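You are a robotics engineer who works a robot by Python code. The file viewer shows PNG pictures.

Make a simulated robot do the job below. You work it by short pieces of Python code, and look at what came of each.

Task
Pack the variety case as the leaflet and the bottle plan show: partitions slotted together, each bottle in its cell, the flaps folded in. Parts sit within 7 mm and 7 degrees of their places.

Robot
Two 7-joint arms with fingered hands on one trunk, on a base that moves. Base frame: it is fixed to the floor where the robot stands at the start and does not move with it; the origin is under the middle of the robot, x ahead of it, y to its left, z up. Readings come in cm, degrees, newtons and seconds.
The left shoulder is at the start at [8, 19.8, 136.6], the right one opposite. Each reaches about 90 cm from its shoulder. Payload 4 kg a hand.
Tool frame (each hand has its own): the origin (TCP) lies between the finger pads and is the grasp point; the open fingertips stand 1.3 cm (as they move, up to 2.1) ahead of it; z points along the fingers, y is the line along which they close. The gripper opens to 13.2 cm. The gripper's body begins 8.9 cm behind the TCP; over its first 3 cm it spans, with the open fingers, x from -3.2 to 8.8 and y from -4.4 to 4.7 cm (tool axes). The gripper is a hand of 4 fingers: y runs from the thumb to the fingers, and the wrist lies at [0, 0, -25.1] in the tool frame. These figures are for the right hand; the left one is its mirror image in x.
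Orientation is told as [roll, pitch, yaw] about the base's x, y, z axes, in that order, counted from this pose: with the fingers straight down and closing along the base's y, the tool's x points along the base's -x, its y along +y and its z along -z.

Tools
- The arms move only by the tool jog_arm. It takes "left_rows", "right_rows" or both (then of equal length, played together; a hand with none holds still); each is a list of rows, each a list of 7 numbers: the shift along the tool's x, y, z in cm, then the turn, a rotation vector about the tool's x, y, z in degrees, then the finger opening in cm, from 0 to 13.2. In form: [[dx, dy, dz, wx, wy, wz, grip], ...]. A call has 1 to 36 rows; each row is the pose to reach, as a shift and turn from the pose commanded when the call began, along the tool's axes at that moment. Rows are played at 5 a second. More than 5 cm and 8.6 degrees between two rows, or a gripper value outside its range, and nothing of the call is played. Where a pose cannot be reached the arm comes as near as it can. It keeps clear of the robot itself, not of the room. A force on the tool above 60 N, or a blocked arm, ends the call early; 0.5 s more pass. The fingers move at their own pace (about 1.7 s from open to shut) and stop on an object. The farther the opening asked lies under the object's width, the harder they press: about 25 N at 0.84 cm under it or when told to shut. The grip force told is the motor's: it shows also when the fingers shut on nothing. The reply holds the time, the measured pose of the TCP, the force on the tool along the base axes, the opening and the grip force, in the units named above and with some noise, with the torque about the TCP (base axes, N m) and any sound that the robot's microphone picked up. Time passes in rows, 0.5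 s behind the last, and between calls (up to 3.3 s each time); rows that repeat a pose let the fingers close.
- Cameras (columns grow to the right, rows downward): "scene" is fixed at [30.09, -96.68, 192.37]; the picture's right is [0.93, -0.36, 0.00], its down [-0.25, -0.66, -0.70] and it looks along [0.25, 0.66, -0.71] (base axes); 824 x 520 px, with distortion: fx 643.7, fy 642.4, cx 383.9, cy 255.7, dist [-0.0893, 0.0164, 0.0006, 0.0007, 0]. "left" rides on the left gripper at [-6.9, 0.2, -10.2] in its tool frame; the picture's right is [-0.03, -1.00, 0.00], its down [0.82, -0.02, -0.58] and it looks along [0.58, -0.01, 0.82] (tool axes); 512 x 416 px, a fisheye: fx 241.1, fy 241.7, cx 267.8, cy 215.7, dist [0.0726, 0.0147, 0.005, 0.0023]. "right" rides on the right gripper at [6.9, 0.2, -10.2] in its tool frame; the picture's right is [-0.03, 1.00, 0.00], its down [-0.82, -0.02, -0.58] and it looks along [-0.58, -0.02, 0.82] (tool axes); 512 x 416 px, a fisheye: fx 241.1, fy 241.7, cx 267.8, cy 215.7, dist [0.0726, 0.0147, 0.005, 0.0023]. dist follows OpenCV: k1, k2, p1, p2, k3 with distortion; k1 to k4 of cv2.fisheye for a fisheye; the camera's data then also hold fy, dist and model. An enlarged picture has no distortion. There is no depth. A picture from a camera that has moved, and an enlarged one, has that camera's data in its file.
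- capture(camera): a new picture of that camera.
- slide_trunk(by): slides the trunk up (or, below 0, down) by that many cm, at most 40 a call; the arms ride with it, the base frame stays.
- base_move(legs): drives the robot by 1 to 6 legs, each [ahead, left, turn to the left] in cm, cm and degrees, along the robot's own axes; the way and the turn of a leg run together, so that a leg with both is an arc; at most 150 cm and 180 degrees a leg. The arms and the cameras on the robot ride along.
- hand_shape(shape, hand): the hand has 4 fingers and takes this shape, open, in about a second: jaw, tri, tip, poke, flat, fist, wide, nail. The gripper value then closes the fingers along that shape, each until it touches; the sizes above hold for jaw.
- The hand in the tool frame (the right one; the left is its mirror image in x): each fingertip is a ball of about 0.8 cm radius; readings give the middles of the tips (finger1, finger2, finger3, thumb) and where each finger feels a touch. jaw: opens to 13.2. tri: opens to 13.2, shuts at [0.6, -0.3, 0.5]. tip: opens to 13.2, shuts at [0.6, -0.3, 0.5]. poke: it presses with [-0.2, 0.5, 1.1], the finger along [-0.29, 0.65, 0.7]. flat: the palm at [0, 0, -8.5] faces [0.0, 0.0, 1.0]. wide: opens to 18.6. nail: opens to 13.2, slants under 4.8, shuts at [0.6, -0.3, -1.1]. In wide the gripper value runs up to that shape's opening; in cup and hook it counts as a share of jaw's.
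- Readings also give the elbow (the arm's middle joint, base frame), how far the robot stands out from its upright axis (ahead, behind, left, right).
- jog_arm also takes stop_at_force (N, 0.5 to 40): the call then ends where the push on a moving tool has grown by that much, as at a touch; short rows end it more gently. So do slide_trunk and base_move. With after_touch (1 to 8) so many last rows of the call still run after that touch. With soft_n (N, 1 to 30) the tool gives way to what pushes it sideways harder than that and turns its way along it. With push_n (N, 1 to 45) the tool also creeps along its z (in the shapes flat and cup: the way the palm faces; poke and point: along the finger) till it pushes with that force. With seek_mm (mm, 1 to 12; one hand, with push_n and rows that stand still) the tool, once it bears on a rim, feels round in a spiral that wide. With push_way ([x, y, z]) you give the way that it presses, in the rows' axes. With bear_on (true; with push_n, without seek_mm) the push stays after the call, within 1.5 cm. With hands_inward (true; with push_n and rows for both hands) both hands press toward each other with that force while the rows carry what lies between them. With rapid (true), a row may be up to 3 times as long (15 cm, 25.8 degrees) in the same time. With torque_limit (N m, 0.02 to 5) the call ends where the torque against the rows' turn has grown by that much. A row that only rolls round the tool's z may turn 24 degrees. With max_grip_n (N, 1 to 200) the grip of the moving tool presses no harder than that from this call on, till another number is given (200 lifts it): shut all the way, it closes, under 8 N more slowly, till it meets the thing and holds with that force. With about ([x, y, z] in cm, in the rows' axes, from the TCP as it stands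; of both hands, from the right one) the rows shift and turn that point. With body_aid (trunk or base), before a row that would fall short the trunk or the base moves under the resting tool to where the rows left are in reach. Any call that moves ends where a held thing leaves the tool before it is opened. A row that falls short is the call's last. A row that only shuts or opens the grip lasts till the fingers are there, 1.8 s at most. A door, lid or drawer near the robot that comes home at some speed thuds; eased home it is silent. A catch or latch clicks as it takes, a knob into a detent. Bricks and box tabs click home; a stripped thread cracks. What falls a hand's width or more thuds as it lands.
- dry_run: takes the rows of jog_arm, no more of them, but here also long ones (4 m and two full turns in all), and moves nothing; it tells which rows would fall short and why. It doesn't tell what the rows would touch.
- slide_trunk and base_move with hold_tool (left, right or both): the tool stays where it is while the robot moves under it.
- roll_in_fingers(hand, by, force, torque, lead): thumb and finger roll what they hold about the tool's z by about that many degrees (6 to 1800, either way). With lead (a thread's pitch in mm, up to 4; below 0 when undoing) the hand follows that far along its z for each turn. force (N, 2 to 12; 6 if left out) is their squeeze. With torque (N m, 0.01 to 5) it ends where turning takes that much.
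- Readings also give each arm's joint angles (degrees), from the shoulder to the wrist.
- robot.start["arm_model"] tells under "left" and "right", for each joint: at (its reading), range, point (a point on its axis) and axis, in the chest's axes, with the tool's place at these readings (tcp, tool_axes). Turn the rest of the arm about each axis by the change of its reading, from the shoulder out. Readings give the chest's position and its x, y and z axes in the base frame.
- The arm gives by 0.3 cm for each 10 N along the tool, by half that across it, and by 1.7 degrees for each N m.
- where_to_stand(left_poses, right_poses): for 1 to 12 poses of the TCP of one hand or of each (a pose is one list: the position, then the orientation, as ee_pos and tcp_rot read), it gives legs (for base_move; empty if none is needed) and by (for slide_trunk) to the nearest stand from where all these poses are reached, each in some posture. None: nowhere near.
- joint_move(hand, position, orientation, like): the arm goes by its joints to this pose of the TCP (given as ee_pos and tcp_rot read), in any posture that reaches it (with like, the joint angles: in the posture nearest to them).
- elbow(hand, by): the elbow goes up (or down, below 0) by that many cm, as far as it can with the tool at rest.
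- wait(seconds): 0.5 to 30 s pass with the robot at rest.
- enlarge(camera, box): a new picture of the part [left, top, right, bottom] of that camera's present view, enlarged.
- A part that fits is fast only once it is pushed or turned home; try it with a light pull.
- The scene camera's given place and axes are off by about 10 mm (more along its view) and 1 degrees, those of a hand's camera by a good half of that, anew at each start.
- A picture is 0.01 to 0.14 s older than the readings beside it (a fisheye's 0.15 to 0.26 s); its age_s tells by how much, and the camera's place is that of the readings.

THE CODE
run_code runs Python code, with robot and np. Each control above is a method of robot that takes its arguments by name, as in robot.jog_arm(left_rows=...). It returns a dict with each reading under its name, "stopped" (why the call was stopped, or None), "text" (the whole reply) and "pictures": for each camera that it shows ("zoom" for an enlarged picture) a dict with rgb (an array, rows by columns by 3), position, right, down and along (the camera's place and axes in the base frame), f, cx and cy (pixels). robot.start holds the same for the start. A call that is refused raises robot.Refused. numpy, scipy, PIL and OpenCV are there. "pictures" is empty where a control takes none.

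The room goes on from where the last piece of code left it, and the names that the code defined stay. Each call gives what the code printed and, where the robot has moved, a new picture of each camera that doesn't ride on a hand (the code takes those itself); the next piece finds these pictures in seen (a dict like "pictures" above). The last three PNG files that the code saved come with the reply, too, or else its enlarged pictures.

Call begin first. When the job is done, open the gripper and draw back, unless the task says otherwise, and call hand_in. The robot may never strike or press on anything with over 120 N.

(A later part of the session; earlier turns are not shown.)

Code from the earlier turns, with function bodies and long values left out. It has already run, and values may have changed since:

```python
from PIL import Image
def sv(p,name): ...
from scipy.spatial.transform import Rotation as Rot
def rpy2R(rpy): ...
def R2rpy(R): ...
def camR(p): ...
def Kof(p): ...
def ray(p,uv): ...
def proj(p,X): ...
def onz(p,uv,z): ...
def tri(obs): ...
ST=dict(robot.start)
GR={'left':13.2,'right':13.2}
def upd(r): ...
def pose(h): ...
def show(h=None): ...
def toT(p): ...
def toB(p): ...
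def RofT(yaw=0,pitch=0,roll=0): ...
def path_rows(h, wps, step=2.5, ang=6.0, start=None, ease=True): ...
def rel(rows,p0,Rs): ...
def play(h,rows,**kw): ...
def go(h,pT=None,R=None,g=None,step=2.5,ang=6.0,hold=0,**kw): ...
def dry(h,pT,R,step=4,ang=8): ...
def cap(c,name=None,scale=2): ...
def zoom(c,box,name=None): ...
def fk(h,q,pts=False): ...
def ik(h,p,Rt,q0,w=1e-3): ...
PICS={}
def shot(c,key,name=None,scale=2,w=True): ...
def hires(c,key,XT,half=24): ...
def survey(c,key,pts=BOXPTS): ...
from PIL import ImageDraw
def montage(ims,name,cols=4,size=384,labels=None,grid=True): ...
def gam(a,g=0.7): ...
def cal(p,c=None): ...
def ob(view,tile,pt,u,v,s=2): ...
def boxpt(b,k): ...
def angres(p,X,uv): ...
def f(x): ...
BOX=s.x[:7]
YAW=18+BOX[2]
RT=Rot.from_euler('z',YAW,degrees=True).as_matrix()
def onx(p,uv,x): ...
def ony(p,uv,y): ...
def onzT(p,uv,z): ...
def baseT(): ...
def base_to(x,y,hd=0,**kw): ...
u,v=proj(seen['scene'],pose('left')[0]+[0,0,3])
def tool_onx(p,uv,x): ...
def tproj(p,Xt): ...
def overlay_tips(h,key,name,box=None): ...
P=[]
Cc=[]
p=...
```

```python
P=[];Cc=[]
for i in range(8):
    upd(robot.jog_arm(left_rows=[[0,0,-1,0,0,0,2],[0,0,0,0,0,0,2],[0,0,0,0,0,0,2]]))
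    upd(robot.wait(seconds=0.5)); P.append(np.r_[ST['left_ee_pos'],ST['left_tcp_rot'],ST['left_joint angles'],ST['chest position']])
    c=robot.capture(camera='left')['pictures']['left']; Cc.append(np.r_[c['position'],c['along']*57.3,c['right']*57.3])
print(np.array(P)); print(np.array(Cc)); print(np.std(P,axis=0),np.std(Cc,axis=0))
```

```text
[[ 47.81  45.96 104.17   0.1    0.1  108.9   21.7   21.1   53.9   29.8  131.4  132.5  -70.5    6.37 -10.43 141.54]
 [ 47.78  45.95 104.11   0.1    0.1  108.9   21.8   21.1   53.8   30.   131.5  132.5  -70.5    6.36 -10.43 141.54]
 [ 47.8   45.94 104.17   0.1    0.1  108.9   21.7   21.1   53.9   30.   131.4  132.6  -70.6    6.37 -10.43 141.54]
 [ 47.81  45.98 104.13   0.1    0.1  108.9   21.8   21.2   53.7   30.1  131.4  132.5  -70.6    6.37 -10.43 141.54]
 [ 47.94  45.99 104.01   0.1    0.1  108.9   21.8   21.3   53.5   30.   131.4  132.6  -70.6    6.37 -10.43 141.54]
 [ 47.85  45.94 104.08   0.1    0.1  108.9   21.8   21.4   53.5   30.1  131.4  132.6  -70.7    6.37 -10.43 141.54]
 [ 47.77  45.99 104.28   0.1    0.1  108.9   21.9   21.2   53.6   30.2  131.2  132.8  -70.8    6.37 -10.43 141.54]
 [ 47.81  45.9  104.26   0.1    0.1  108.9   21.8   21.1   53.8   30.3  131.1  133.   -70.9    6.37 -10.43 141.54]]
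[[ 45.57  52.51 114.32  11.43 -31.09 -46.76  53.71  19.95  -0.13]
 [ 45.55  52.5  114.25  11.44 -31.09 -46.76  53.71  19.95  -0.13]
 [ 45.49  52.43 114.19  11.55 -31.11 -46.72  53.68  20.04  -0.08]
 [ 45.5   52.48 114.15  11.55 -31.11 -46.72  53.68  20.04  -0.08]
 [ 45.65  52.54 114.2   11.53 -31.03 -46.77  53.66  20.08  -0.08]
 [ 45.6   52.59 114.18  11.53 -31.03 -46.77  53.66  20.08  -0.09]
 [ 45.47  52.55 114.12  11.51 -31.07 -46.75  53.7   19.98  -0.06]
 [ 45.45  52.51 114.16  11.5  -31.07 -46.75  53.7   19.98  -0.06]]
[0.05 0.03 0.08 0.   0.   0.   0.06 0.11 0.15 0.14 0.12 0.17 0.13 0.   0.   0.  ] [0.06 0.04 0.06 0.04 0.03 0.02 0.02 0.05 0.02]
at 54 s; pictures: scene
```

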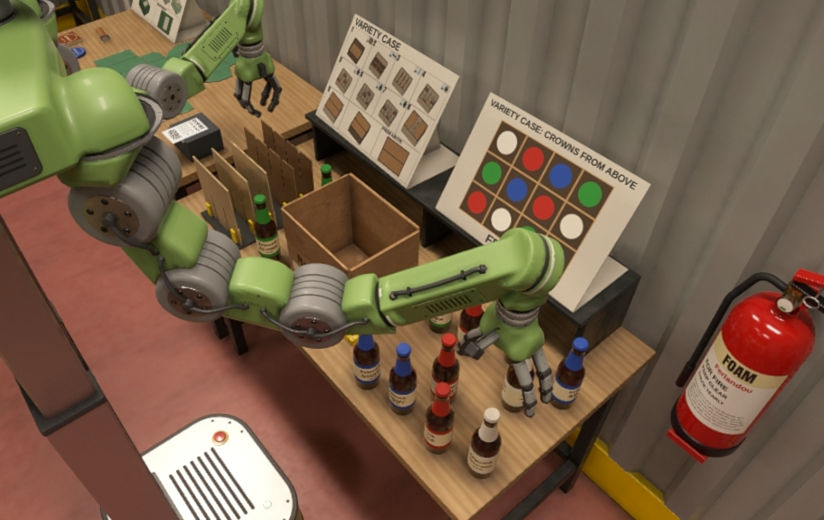

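```python
MT={'left':np.array([-6.92,0.18,-10.15]),'right':np.array([6.92,0.2,-10.15])}
def _orth(M): U,_,Vt=np.linalg.svd(M); return U@Vt
ML=_orth(np.mean([p['tcp'][1].T@camR(p) for p in PICS.values() if p.get('tcp') is not None and p['hand']=='left'],axis=0))
MR={'left':ML,'right':_orth(np.array([[-0.0255,0.9997,0.0],[-0.8157,-0.0208,-0.578],[-0.578,-0.0148,0.816]]).T)}
LAST={}
def shot(c,key=None,name=None,scale=2,w=True):
    if w: upd(robot.wait(seconds=0.5))
    p=dict(cap(c,name,scale)); p['hand']=c
    if c!='scene':
        P,Rt=pose(c); Rt2=camR(p)@MR[c].T; Rt=_orth(Rt+Rt2); P2=np.array(p['position'])-Rt@MT[c]; P=(P+P2)/2
        p['tcp']=(P,Rt); p['position']=P+Rt@MT[c]; p['right'],p['down'],p['along']=(Rt@MR[c]).T
        p['tips']=np.array(ST[c+'_fingertips'])
    if key: PICS[key]=p
    LAST[c]=p; return p
def zm(c,box,name=None,scale=1):
    z=dict(zoom(c,box)); p=LAST.get(c); z['hand']=c
    if c!='scene':
        for k in('position','right','down','along','tcp'): z[k]=p[k]
    if name:
        im=Image.fromarray(z['rgb']); im.resize((im.width*scale,im.height*scale),Image.LANCZOS).save(name)
    return z
def zat(c,XT,half=24,name=None,scale=1):
    p=LAST[c] if c!='scene' else dict(seen['scene'],hand='scene'); u,v=proj(cal(p),toB(XT)); W,H=(824,520) if c=='scene' else (512,416)
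    u=np.clip(u,half,W-half); v=np.clip(v,half,H-half)
    return zm(c,[u-half,v-half,u+half,v+half],name,scale)
def nudge(h,dT=(0,0,0),rT=(0,0,0),g=None,step=1.0,ang=4.0,hold=0,about=None,**kw):
    # pure relative move in T axes; about = pivot in T coords
    P,Rs=pose(h); g=GR[h] if g is None else g
    d=toB(dT); rv=toB(np.radians(rT)); piv=np.zeros(3) if about is None else toB(about)-P
    n=max(1,int(np.ceil(max((np.linalg.norm(d)+np.linalg.norm(np.cross(rv,piv)))/step,np.linalg.norm(rT)/ang))))
    rows=[]
    for i in range(1,n+1):
        s=i/n; Ri=Rot.from_rotvec(rv*s); dd=d*s+piv-Ri.apply(piv)
        rows.append(list(map(float,np.r_[Rs.T@dd,np.degrees(Rs.T@rv*s),g])))
    rows+=[rows[-1]]*hold
    assert len(rows)<=36
    r=upd(robot.jog_arm(**{h+'_rows':rows},**kw)); GR[h]=g
    if r['stopped']: print('STOPPED:',r['stopped'])
    return r
def grip(h,g,n=3,**kw):
    r=upd(robot.jog_arm(**{h+'_rows':[[0,0,0,0,0,0,g]]*n},**kw)); GR[h]=g
    if r['stopped']: print('STOPPED:',r['stopped'])
    return r
def draw(z,name,pts=(),lines=(),scale=2,g=1.0):
    im=Image.fromarray(gam(z['rgb'],g)); im=im.resize((im.width*scale,im.height*scale),Image.LANCZOS); d=ImageDraw.Draw(im); zc=cal(z)
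    for X in pts:
        u=proj(zc,toB(X))*scale+(scale-1)/2; d.line([u[0]-5,u[1],u[0]+5,u[1]],fill=(0,255,255)); d.line([u[0],u[1]-5,u[0],u[1]+5],fill=(0,255,255))
    for A,B in lines:
        X=toB(np.linspace(A,B,40)); ok=((X-zc['position'])@camR(zc))[:,2]>0.5
        if ok.sum()<2: continue
        for u in proj(zc,X[ok])*scale+(scale-1)/2: d.ellipse([u[0]-1,u[1]-1,u[0]+1,u[1]+1],fill=(255,0,255))
    if name: im.save(name)
    return np.asarray(im)
go('left',[60.33,27.5,94.5],RofT(90),step=2)
p=shot('left','L9'); print(toT(p['tcp'][0]))
z=zm('left',[215,110,325,270]); draw(z,'a.png',pts=[[60.33,27.5+d,91.6] for d in(-7.16,-5.4,-0.88,0.88,5.4,7.16,-12.26)])
```

```text
[60.44 27.47 94.35]
at 57 s; pictures: scene, a.png
```

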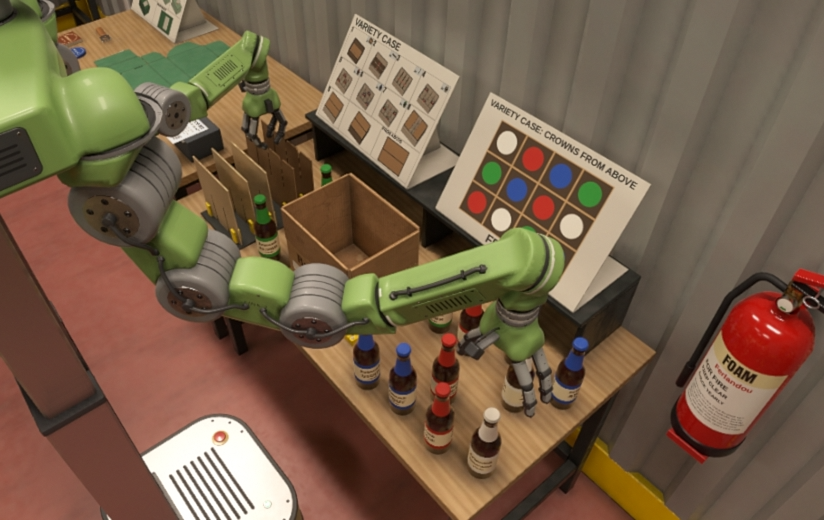

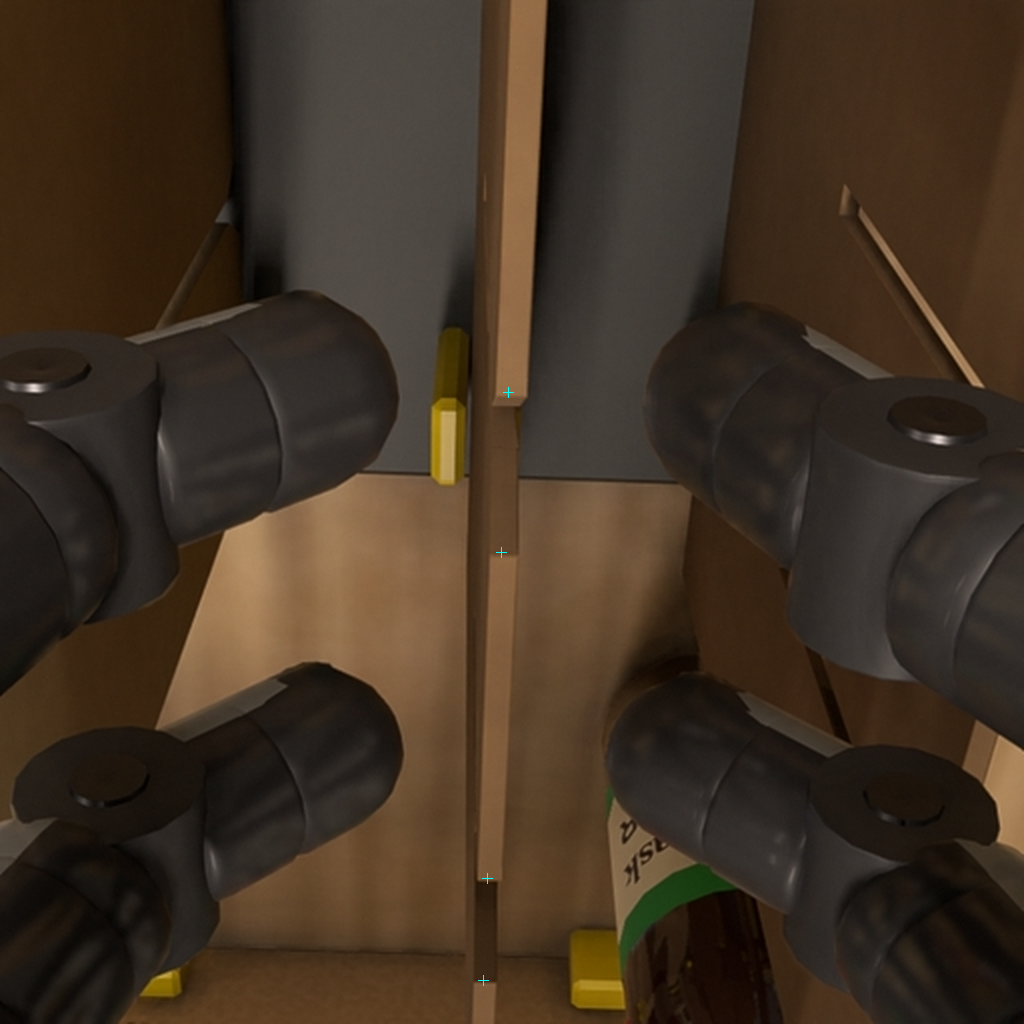

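```python
nudge('left',(-0.08,0,-3.8),stop_at_force=4); show('left')
r=grip('left',0.6); r=grip('left',0.0,n=5,max_grip_n=15); print(r['text'])
p=shot('left','L10'); print(toT(p['tcp'][0]))
nudge('left',(0,0,2),step=0.5); show('left'); print(ST['left_fingertips'])
shot('left','L11','a.png')
z=zm('left',[215,60,325,270],'b.png',2)
```

```text
left T [60.26 27.53 90.58] rpyT [ 0.1  0.2 90.4] F [-1.2 -0.6 -0.2] M [0.05 0.02 0.01] w 1.92 gf 0.0 q [21.6, 25.4, 31.2, 31.5, 146.2, 106.8, -55.2] stop None
clock: 61.4
left_ee_pos: [47.9, 45.76, 90.58]
left_tcp_rot: [0.1, 0.2, 109.5]
left_ft_force: [0.5, 1.1, -0.4]
left_mean force: [0.38, -0.28, -0.12]
left_moment: [-0.01, 0.01, 0.01]
left_width: 0.58
left_gripper_force: 15.0
left_shape: jaw
left_fingertips: [[-1.83, 0.77, 0.28], [1.86, 0.79, 0.31], [1.78, -0.74, 0.23], [-1.75, -0.63, 0.37]]
left_touch: [[-1.75, 0.06, 0.34], [1.85, 0.27, 0.28], [1.77, -0.08, 0.37], [-1.8, -0.22, 0.25]]
left_joint angles: [21.6, 25.3, 31.3, 31.6, 146.2, 106.8, -55.2]
left_elbow: [24.56, 25.97, 120.29]
right_ee_pos: [66.69, -47.71, 106.62]
right_tcp_rot: [0.1, 0.1, 19.2]
right_ft_force: [-0.2, -0.2, -0.2]
right_mean force: [0.11, -0.1, -0.02]
right_moment: [-0.01, -0.04, 0.0]
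right_width: 13.18
right_gripper_force: 0.0
right_shape: jaw
right_fingertips: [[1.79, 7.48, 0.51], [-1.83, 7.4, 0.56], [-1.9, -7.37, 0.53], [1.8, -7.36, 0.53]]
right_joint angles: [43.7, 21.4, 37.7, 59.1, 105.0, 164.8, -28.7]
right_elbow: [40.4, -35.82, 120.7]
left joints allow a turn about the tool's z of: [120.0, -230.0]
trunk travel left (down, up): [-82.9, 1.1]
robot x, y, heading: [6.02, -10.3, 18.9]
stands out: [64.2, 27.5, 48.9, 63.3]
chest position: [6.47, -10.5, 141.84]
chest axes: [[0.9447, 0.328, -0.0028], [-0.328, 0.9447, 0.0004], [0.0028, 0.0005, 1.0]]
[60.31 27.49 90.52]
left T [60.4  27.51 92.53] rpyT [ 0.   0.2 90.4] F [0.6 0.6 0. ] M [0.03 0.02 0.  ] w 0.58 gf 14.7 q [21.6, 23.7, 35.0, 32.5, 144.2, 111.0, -57.3] stop None
[[-1.83, 0.77, 0.28], [1.86, 0.79, 0.31], [1.78, -0.74, 0.23], [-1.75, -0.63, 0.37]]
at 64 s; pictures: scene, a.png, b.png
```

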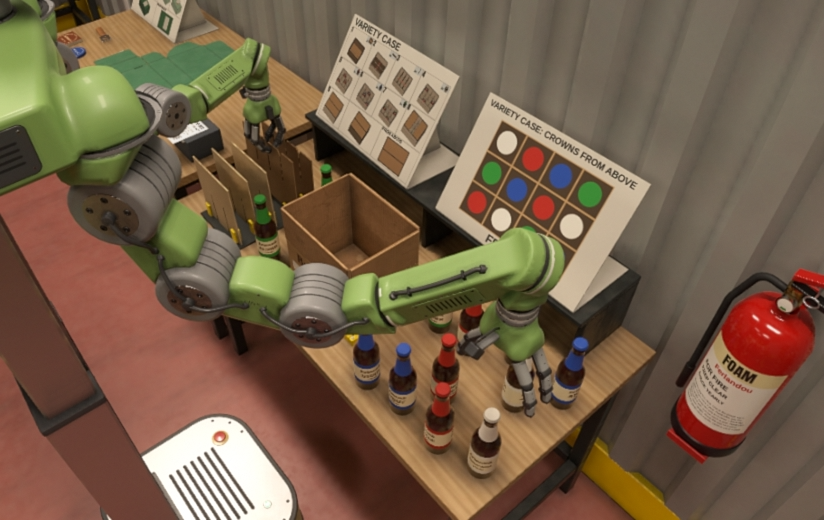

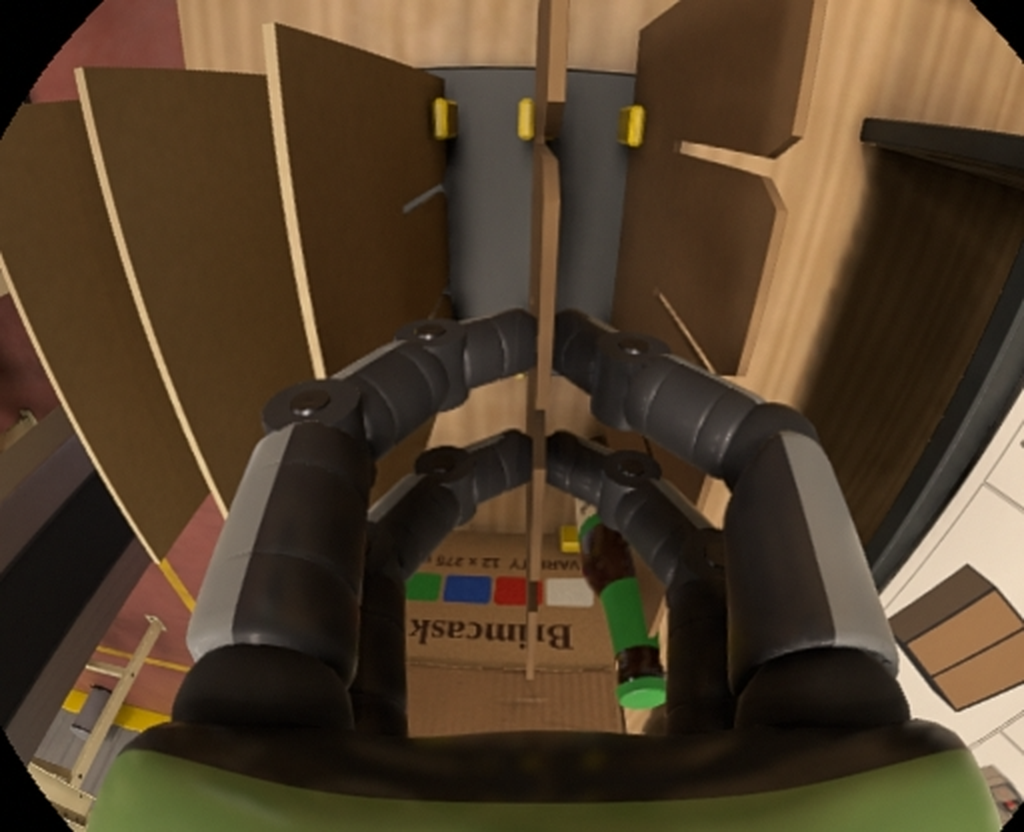

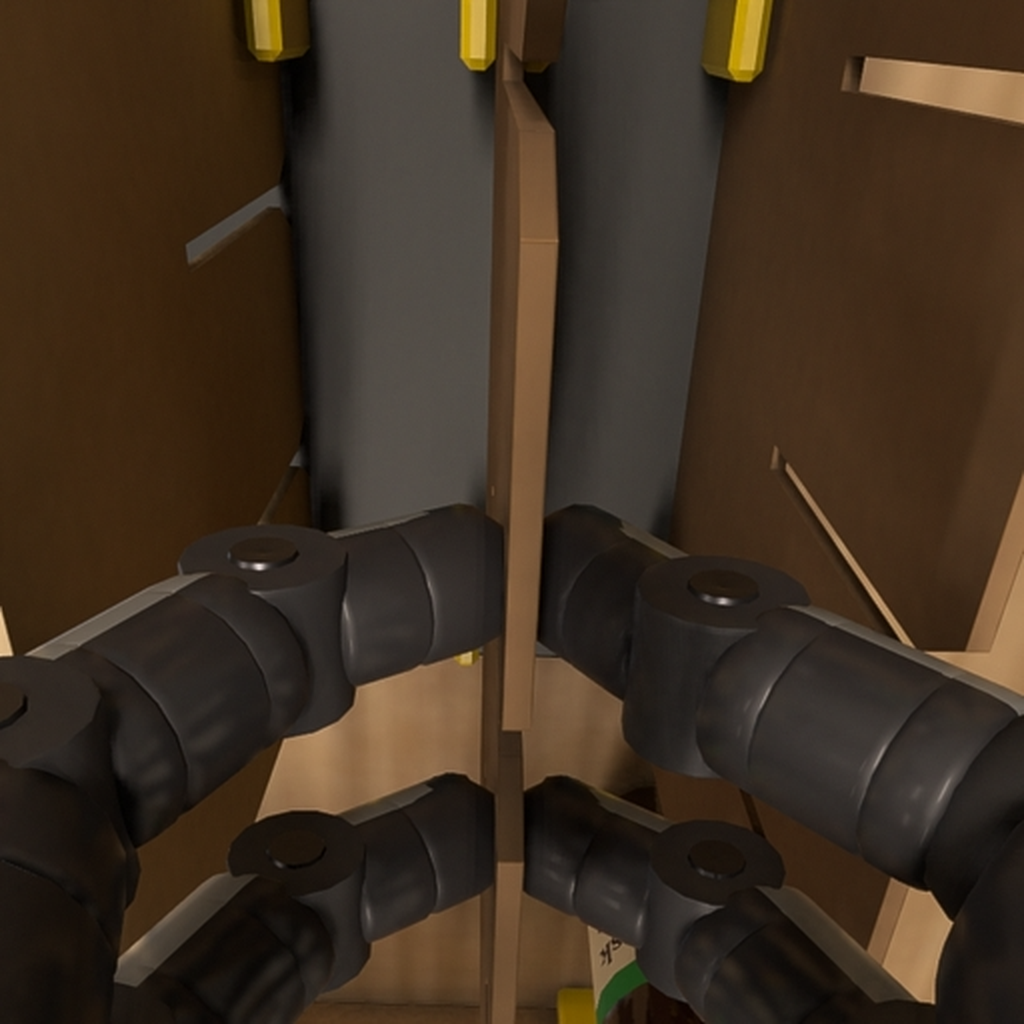

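```python
nudge('left',(0,0,5),step=1.0)
print(dry('left',[60.3,27.5,115.5],RofT(90)))
go('left',[60.3,27.5,115.5],RofT(90),step=2); show('left')
shot('left','L12','a.png')
z=zm('left',[225,40,315,270],'b.png',2)
zat('scene',[60.3,27.5,106],60,'c.png')
```

```text
every row is in reach
left fingertips at the last pose, as now bent (base frame): [[46.7, 47.2, 115.2], [47.9, 43.8, 115.2], [49.2, 44.2, 115.2], [48.0, 47.6, 115.1]]
left T [ 60.31  27.48 115.51] rpyT [-0.2  0.1 90.1] F [ 0.5  0.2 -0.1] M [ 0.03 -0.    0.  ] w 0.57 gf 15.5 q [21.6, 27.0, 68.5, 17.9, 119.3, 148.8, -82.5] stop None
at 68 s; pictures: scene, a.png, b.png, c.png
```

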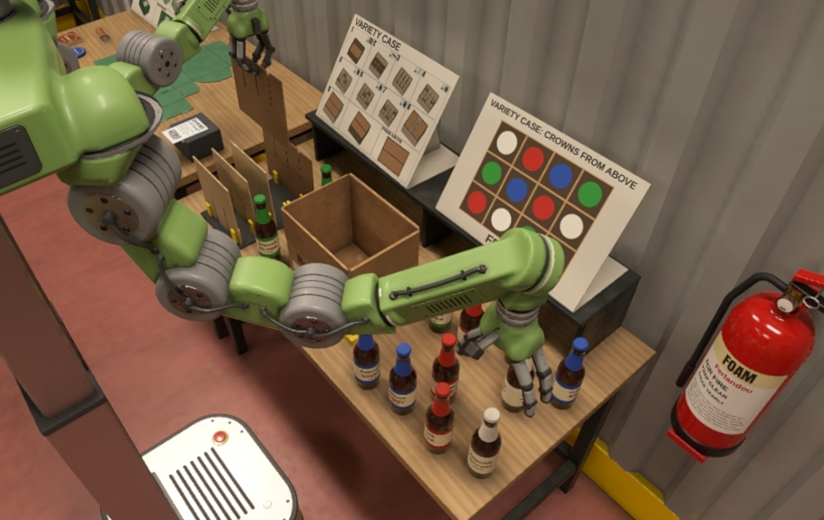

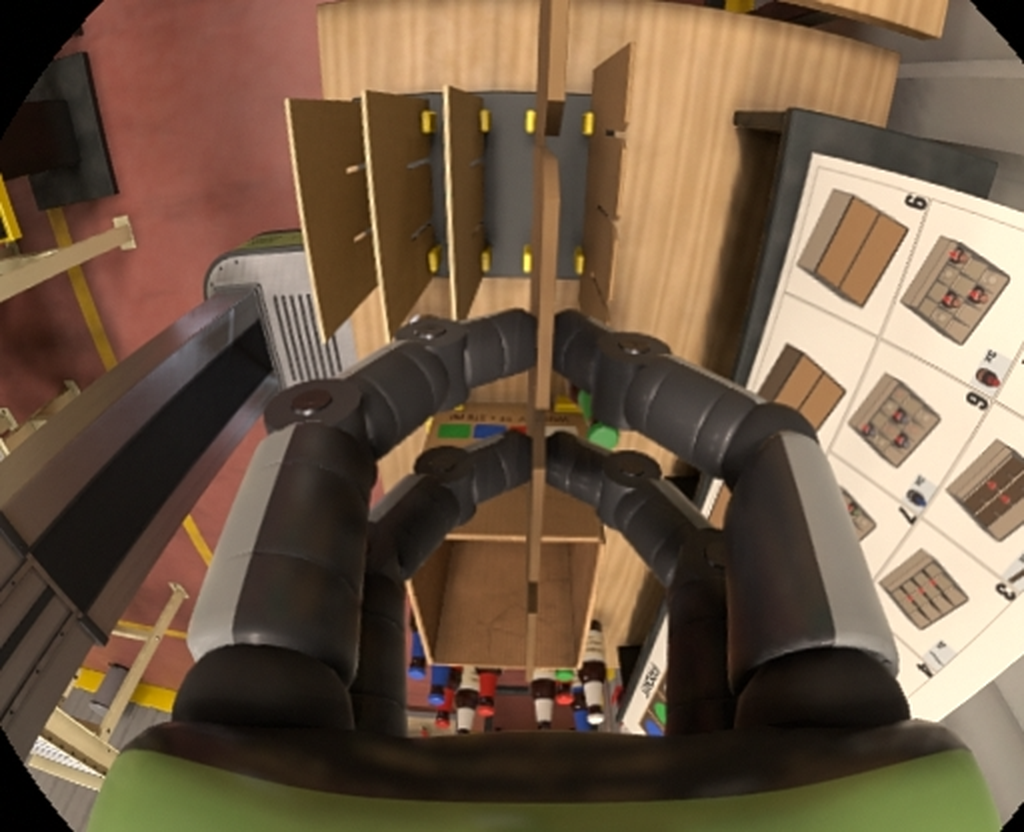

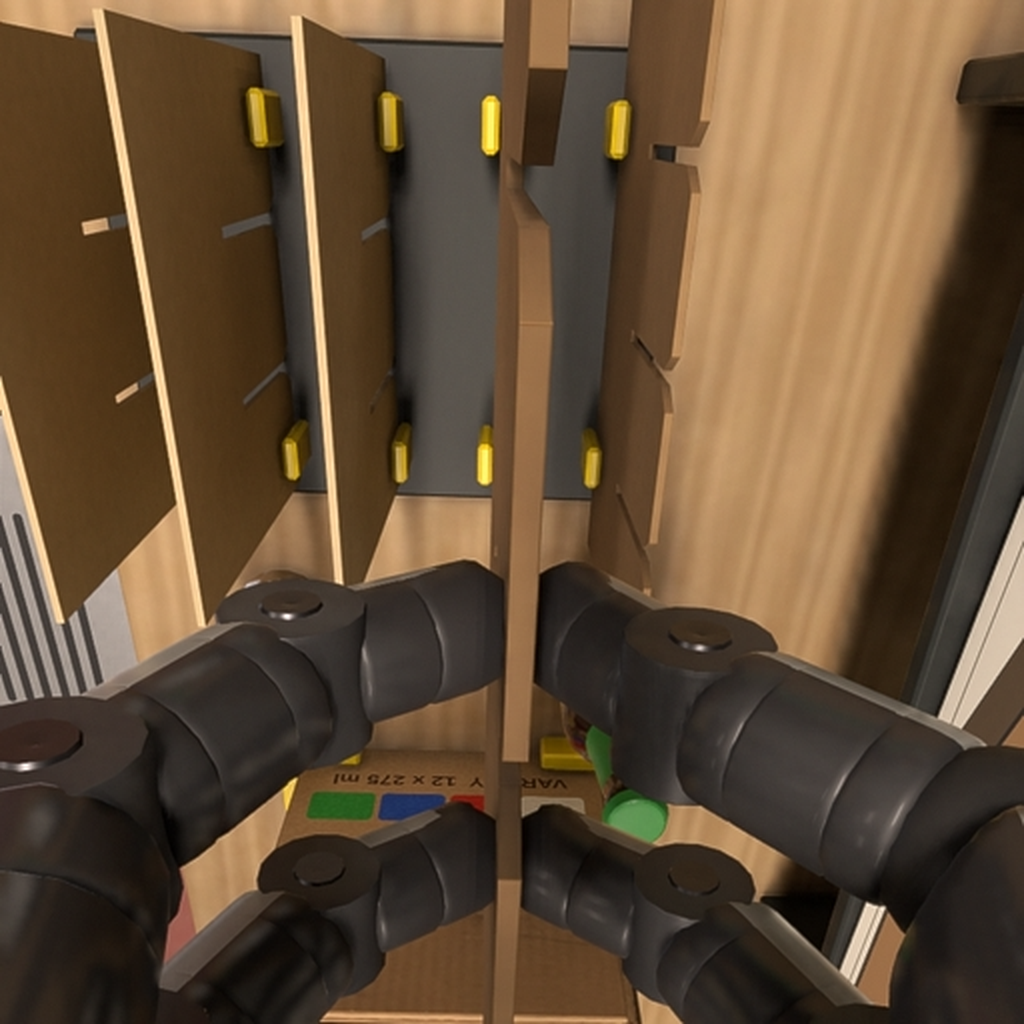

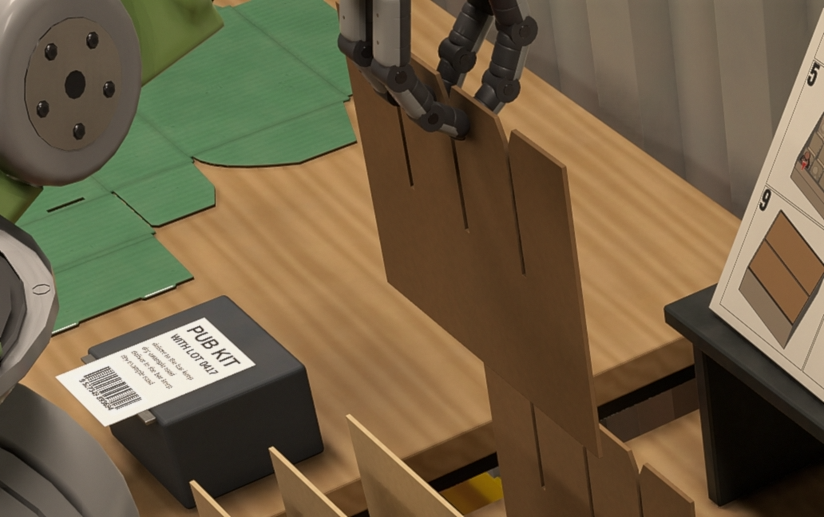

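```python
def tool_onz(p,uv,zz):
    p=cal(p); P,Rt=p['tcp']; d=np.atleast_2d(ray(p,uv))@Rt; o=(p['position']-P)@Rt; t=(zz-o[2])/d[:,2]; return o+d*t[:,None]
def edges_row(z,row,c0,c1,thr=6):
    a=z['rgb'].astype(float)[row-2:row+3,c0:c1].mean(0); gr=np.linalg.norm(a[2:]-a[:-2],axis=1)
    out=[]
    for i in range(1,len(gr)-1):
        if gr[i]>thr and gr[i]>=gr[i-1] and gr[i]>gr[i+1]:
            out.append((round(c0+1+i+0.5*(gr[i-1]-gr[i+1])/(gr[i-1]-2*gr[i]+gr[i+1]),1),int(gr[i])))
    return out
for row in(15,190,230,365,480):
    e=edges_row(z,row,235,295,12); print(row,e)
    uv=[(c,row) for c,_ in e]; print('   top',tool_onz(z,uv,-1.05)[:,1],tool_onz(z,uv,-1.05)[0,0].round(1),' bottom',tool_onz(z,uv,17.45)[:,1],tool_onz(z,uv,17.45)[0,0].round(1))
print(tool_onz(z,np.array([(548,68),(536,323),(517,761),(508,878)])/2,-1.05))
```

```text
15 [(np.float64(249.4), 16), (np.float64(251.3), 135), (np.float64(264.7), 85), (np.float64(283.2), 41), (np.float64(284.9), 58)]
   top [ 0.39  0.36  0.16 -0.12 -0.14] -7.4  bottom [ 0.57  0.49 -0.12 -0.96 -1.03] -8.6
190 [(np.float64(246.8), 21), (np.float64(258.0), 90), (np.float64(274.0), 73)]
   top [ 0.37  0.17 -0.12] -4.9  bottom [ 0.52 -0.09 -0.96] -1.2
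230 [(np.float64(238.3), 183), (np.float64(240.6), 58), (np.float64(245.4), 148), (np.float64(256.7), 65), (np.float64(271.7), 66)]
   top [ 0.52  0.47  0.38  0.17 -0.12] -4.2  bottom [ 0.95  0.82  0.54 -0.1  -0.95] 0.9
365 [(np.float64(242.3), 19), (np.float64(247.4), 12), (np.float64(249.0), 29), (np.float64(251.4), 112), (np.float64(264.3), 94), (np.float64(281.2), 27), (np.float64(284.0), 31)]
   top [ 0.38  0.27  0.23  0.18 -0.11 -0.49 -0.55] -1.2  bottom [ 0.55  0.21  0.1  -0.06 -0.94 -2.08 -2.27] 9.8
480 [(np.float64(245.0), 24), (np.float64(247.1), 73), (np.float64(257.5), 42)]
   top [ 0.25  0.19 -0.09] 2.4  bottom [ 0.14 -0.04 -0.88] 20.6
[[-7.15  0.01 -1.05]
 [-5.39  0.01 -1.05]
 [-0.84  0.   -1.05]
 [ 0.91  0.05 -1.05]]
at 68 s; pictures: none, as the robot has not moved
```

```python
bx,by=BOX[0],BOX[1]
def boxlines(b=None,z=None):
    b=BOX if b is None else b; L=[]
    for lv in 'tb':
        c=[boxpt(b,lv+k) for k in('FL','FR','BR','BL')]
        L+=[(c[i],c[(i+1)%4]) for i in range(4)]
    return L
print(dry('left',[bx+3.14,by,115.5],RofT(105)))
go('left',[bx+3.14,by,115.5],RofT(105),step=2,ang=3); show('left')
p=shot('left','L13'); print(toT(p['tcp'][0]))
z=zm('left',[150,20,380,250]); draw(z,'a.png',lines=boxlines())
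zat('scene',[bx,by,98],70,'c.png')
```

```text
every row is in reach
left fingertips at the last pose, as now bent (base frame): [[59.5, 9.2, 115.1], [61.5, 6.2, 115.1], [62.7, 7.0, 115.1], [60.7, 10.0, 115.0]]
!! off target by 0.43 cm 0.2 deg
left T [ 60.2  -12.43 115.47] rpyT [  0.   -0.2 104.9] F [-0.1 -0.4  0.3] M [-0.01  0.03  0.01] w 0.58 gf 14.9 q [-22.0, 26.8, 64.8, 21.9, 118.1, 149.9, -24.9] stop None
[ 60.36 -12.29 115.46]
at 74 s; pictures: scene, a.png, c.png
```

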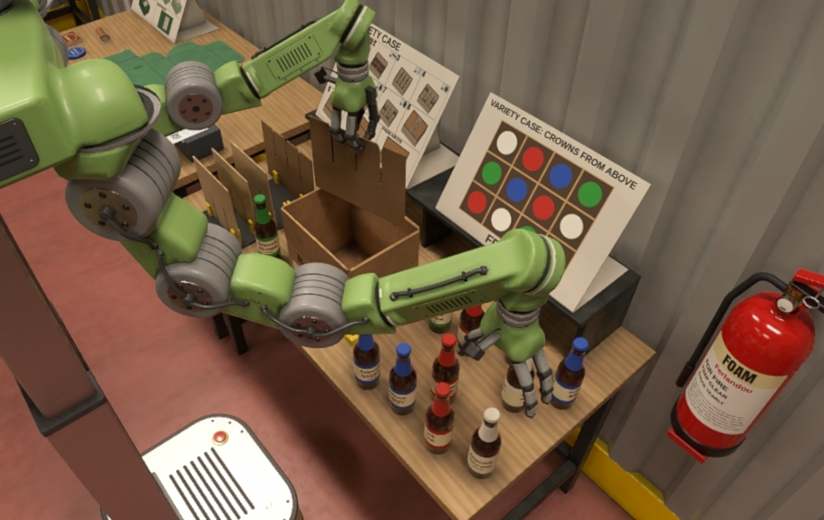

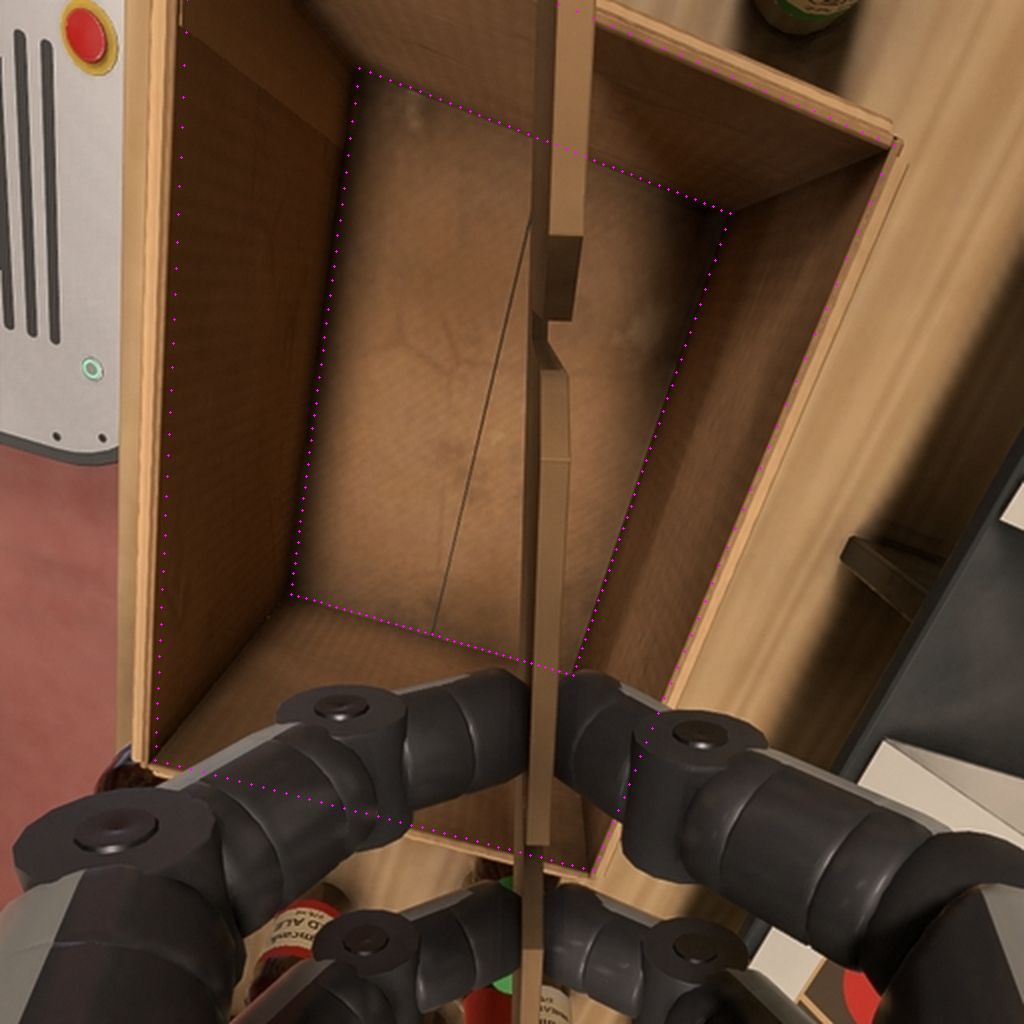

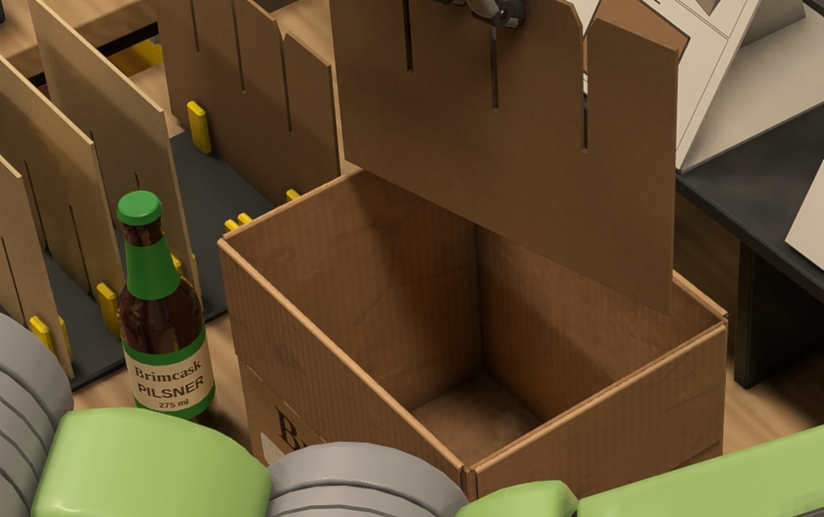

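```python
def RofTool(yaw,rx=0,ry=0): return RofT(yaw)@Rot.from_rotvec(np.radians([rx,ry,0])).as_matrix()
Rg=RofTool(105,1.1); print('bottom offset',toT(Rg@np.array([0,0.38,17.45])))
go('left',[bx+3.1,by-0.05,115.0],Rg)
go('left',[bx+3.1,by-0.05,108.5],Rg,step=0.5,stop_at_force=2.5); show('left')
if not ST['stopped']:
    go('left',[bx+3.1,by-0.05,108.5],RofTool(90,1.1),ang=1.5,stop_at_force=2.5); show('left')
p=shot('left','L14'); print(toT(p['tcp'][0]))
z=zm('left',[150,20,380,250]); draw(z,'a.png',lines=boxlines(),g=0.8)
zat('scene',[bx,by,98],70,'c.png')
```

```text
bottom offset [ -0.04  -0.01 -17.45]
left T [ 60.72 -12.41 108.48] rpyT [ -1.1  -0.2 105.3] F [-0.2  0.4 -0.2] M [-0.01  0.01  0.01] w 0.58 gf 14.4 q [-22.1, 22.9, 53.8, 32.8, 125.6, 139.4, -16.3] stop None
left T [ 60.43 -12.36 108.5 ] rpyT [-1.1  0.5 90. ] F [ 0.  -0.9 -0.6] M [ 0.01  0.03 -0.01] w 0.58 gf 15.2 q [-21.8, 21.1, 56.8, 31.2, 127.6, 137.8, -30.6] stop None
[ 60.64 -12.38 108.38]
at 81 s; pictures: scene, a.png, c.png
```

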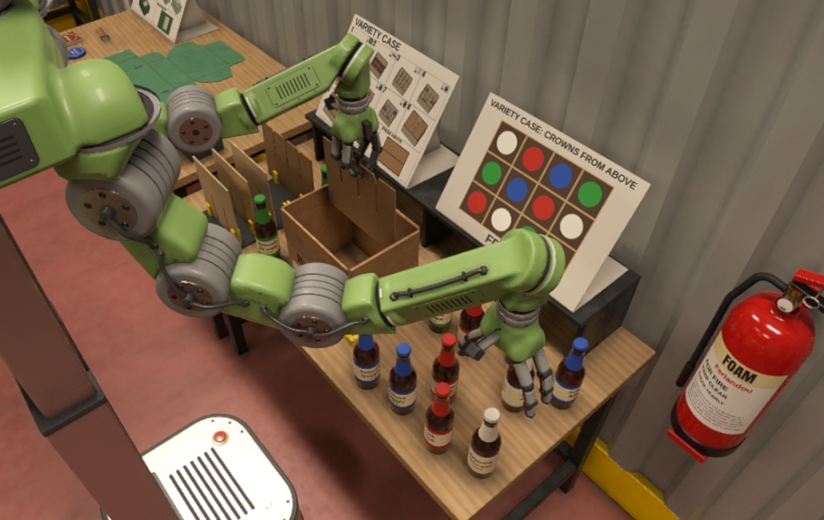

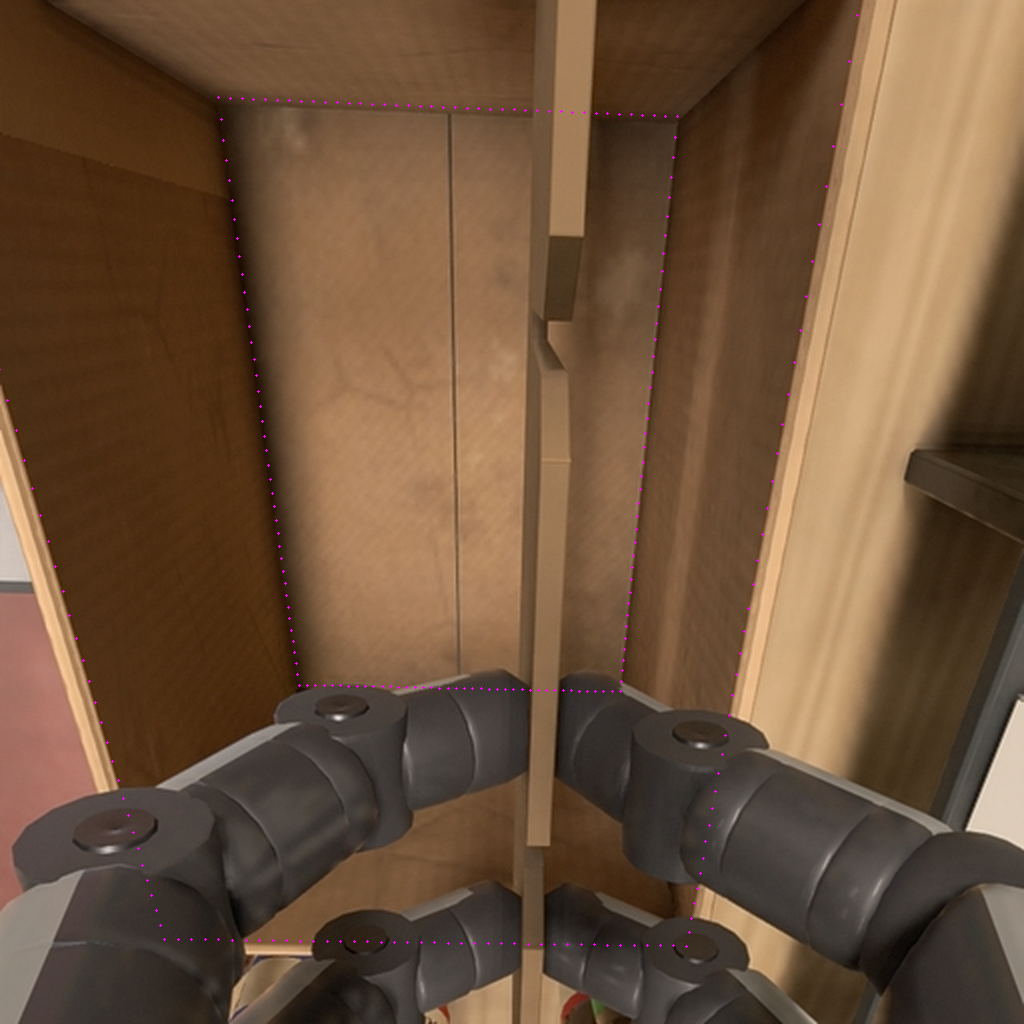

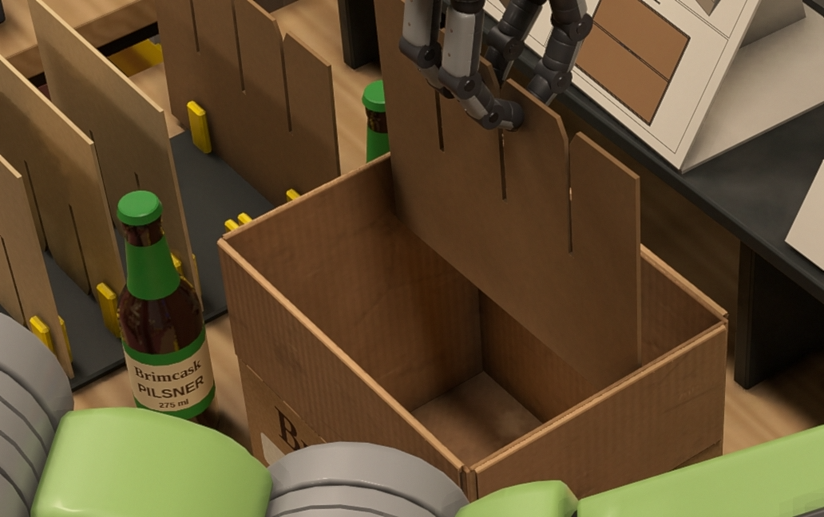

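```python
Rg=RofTool(90,1.1)
go('left',[bx+3.14,by-0.1,100],Rg,step=0.5,stop_at_force=3); show('left')
if not ST['stopped']:
    go('left',[bx+3.14,by-0.1,91.0],Rg,step=0.5,stop_at_force=3); show('left')
p=shot('left','L15','c.png'); print(toT(p['tcp'][0]),R2rpy(RT.T@p['tcp'][1]))
z=zm('left',[130,10,370,250]); draw(z,'a.png',lines=boxlines(),g=0.8)
```

```text
left T [ 60.52 -12.36 100.07] rpyT [-1.3 -0.1 89.9] F [-0.8 -0.9  0.2] M [-0.03  0.   -0.01] w 0.57 gf 14.9 q [-22.0, 20.9, 43.8, 36.3, 136.3, 123.9, -21.3] stop None
left T [ 60.53 -12.33  91.03] rpyT [-1.  -0.2 90. ] F [-0.2  0.5 -0.2] M [ 0.01 -0.    0.  ] w 0.57 gf 15.0 q [-22.1, 26.5, 27.4, 34.5, 146.0, 105.8, -11.4] stop None
[ 60.61 -12.26  90.96] [-0.99 -0.18 90.03]
at 90 s; pictures: scene, c.png, a.png
```

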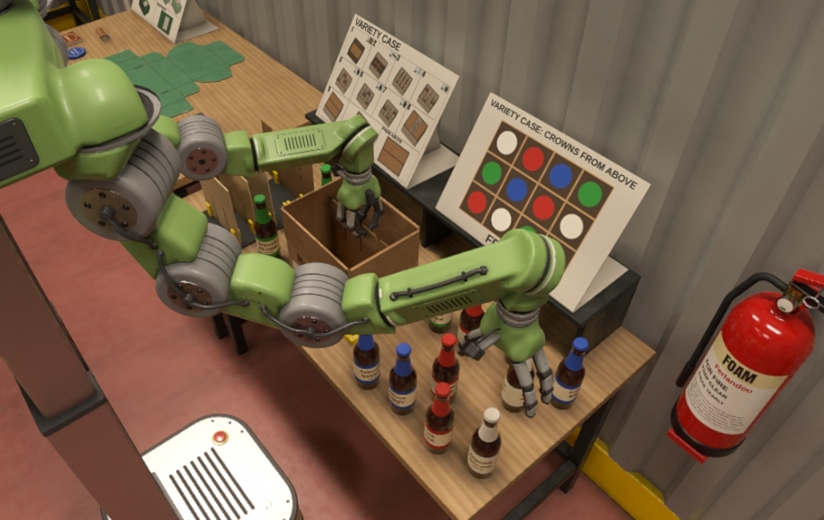

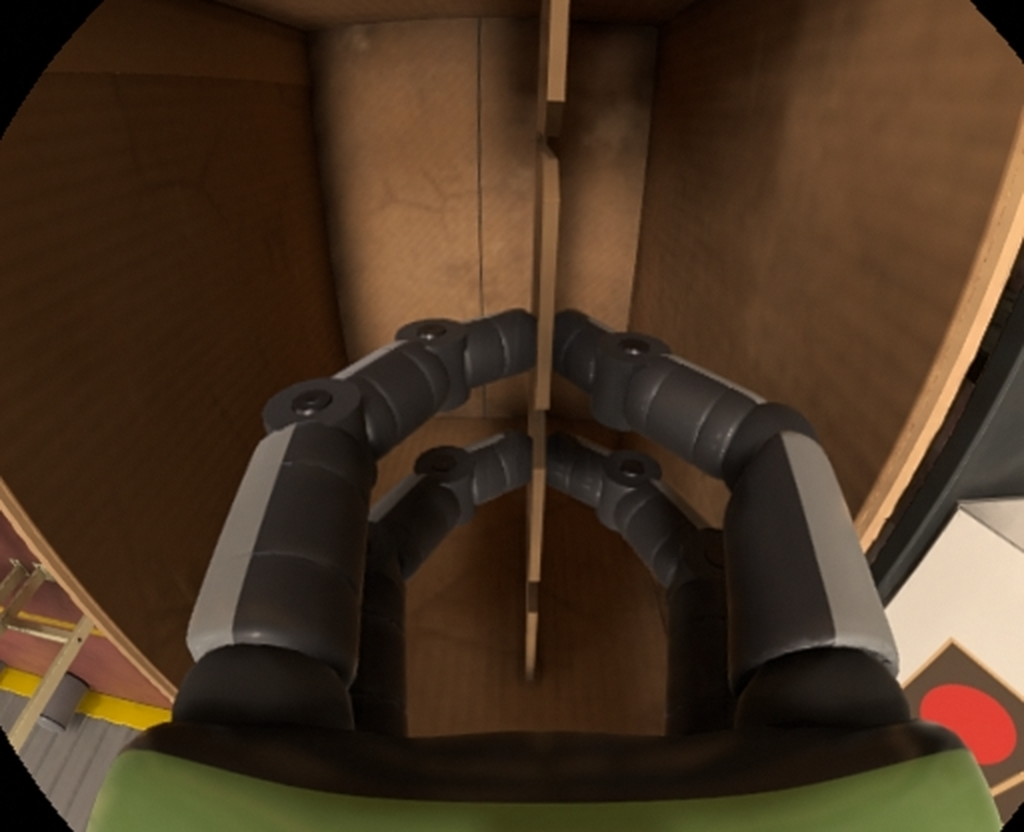

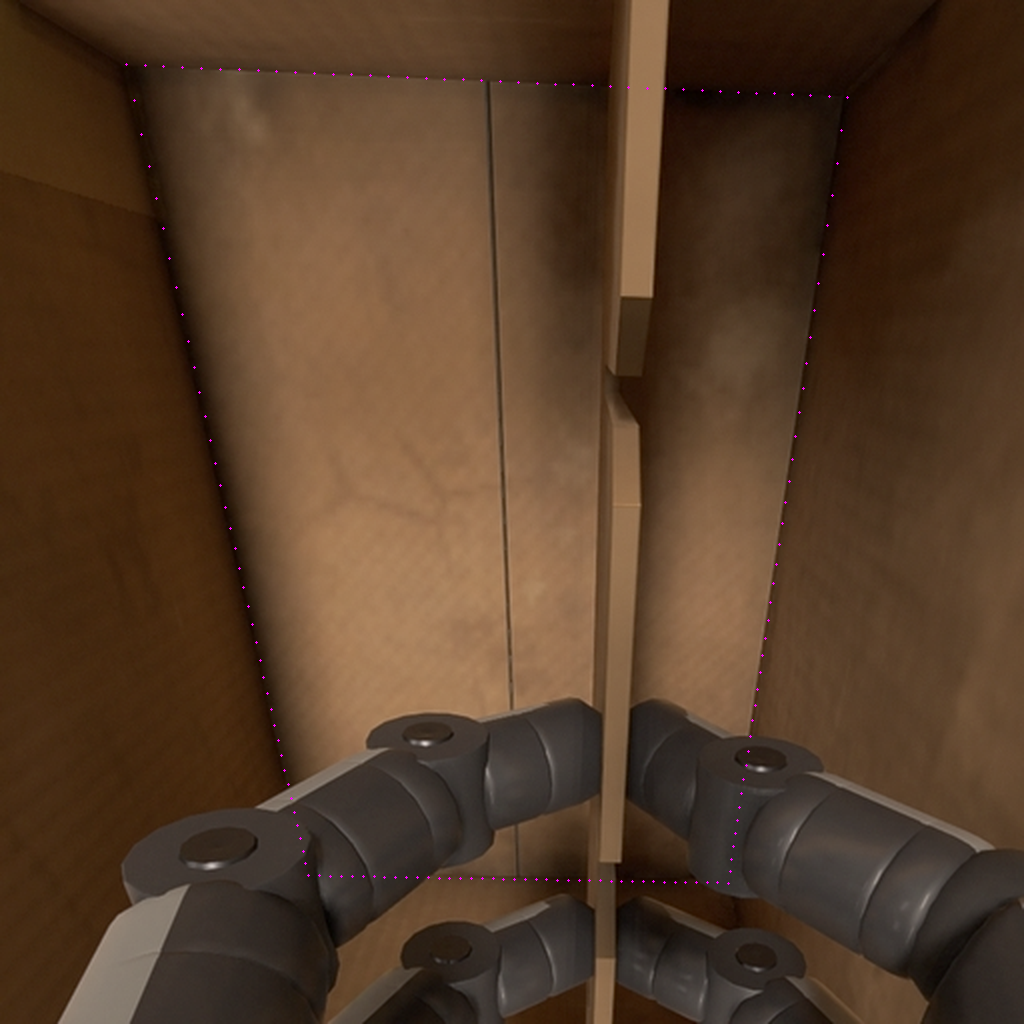

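```python
def scanx(z,rows,c0,c1,zs,thr=10):
    zc=cal(z)
    for row in rows:
        e=edges_row(z,row,c0,c1,thr); uv=[(c,row) for c,_ in e]
        if not uv: print(row,'none'); continue
        print(row,[(float(c),g) for c,g in e])
        for zz in zs:
            X=np.atleast_2d(onzT(zc,uv,zz)); print('     z',round(zz,2),'x',X[:,0],'y',X[0,1].round(1))
P=toT(p['tcp'][0])
scanx(z,[50,150,250,330],235,262,[72.7],20)
scanx(z,[60,130,270,330,425],285,340,[P[2]-17.45,P[2]+1.05],12)
scanx(z,[100,200,300],370,430,[72.7],12)
scanx(z,[100,200,300],60,140,[72.7],8)
```

```text
50 [(242.8, 51), (245.0, 66)]
     z 72.7 x [57.34 57.46] y -0.3
150 [(246.3, 65), (248.7, 65)]
     z 72.7 x [57.32 57.46] y -4.4
250 [(250.2, 105), (252.2, 95)]
     z 72.7 x [57.31 57.44] y -9.7
330 [(253.8, 63), (255.8, 67)]
     z 72.7 x [57.34 57.49] y -15.0
60 [(303.7, 13), (308.8, 31), (313.1, 82), (330.6, 135)]
     z 73.51 x [60.52 60.78 61.   61.9 ] y -0.7
     z 92.01 x [60.26 60.35 60.42 60.72] y -3.9
130 [(306.3, 34), (310.6, 62), (326.7, 151)]
     z 73.51 x [60.76 61.   61.9 ] y -3.5
     z 92.01 x [60.34 60.42 60.72] y -4.9
270 [(297.9, 87), (301.9, 14), (305.3, 64), (318.8, 106), (324.7, 13)]
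     z 73.51 x [60.49 60.75 60.98 61.87 62.26] y -10.6
     z 92.01 x [60.25 60.34 60.41 60.71 60.84] y -7.2
330 [(296.3, 80), (303.2, 55), (315.2, 79), (318.4, 13)]
     z 73.51 x [60.48 60.98 61.84 62.08] y -14.6
     z 92.01 x [60.25 60.41 60.7  60.78] y -8.6
425 [(293.9, 39), (299.9, 50), (310.3, 110)]
     z 73.51 x [60.47 60.98 61.85] y -22.7
     z 92.01 x [60.24 60.41 60.7 ] y -11.3
100 none
200 [(398.7, 54)]
     z 72.7 x [66.67] y -6.6
300 [(383.9, 93), (388.8, 14)]
     z 72.7 x [66.67 67.02] y -12.6
100 [(72.3, 8), (74.0, 9), (83.2, 9), (87.3, 9)]
     z 72.7 x [47.89 47.98 48.48 48.71] y -2.5
200 [(97.9, 11), (104.2, 13), (107.0, 10), (111.7, 9), (115.0, 9)]
     z 72.7 x [48.04 48.42 48.6  48.89 49.09] y -7.1
300 [(119.0, 8), (120.7, 9), (125.2, 12), (128.8, 14), (130.5, 13)]
     z 72.7 x [47.91 48.03 48.35 48.6  48.72] y -13.1
at 90 s; pictures: none, as the robot has not moved
```

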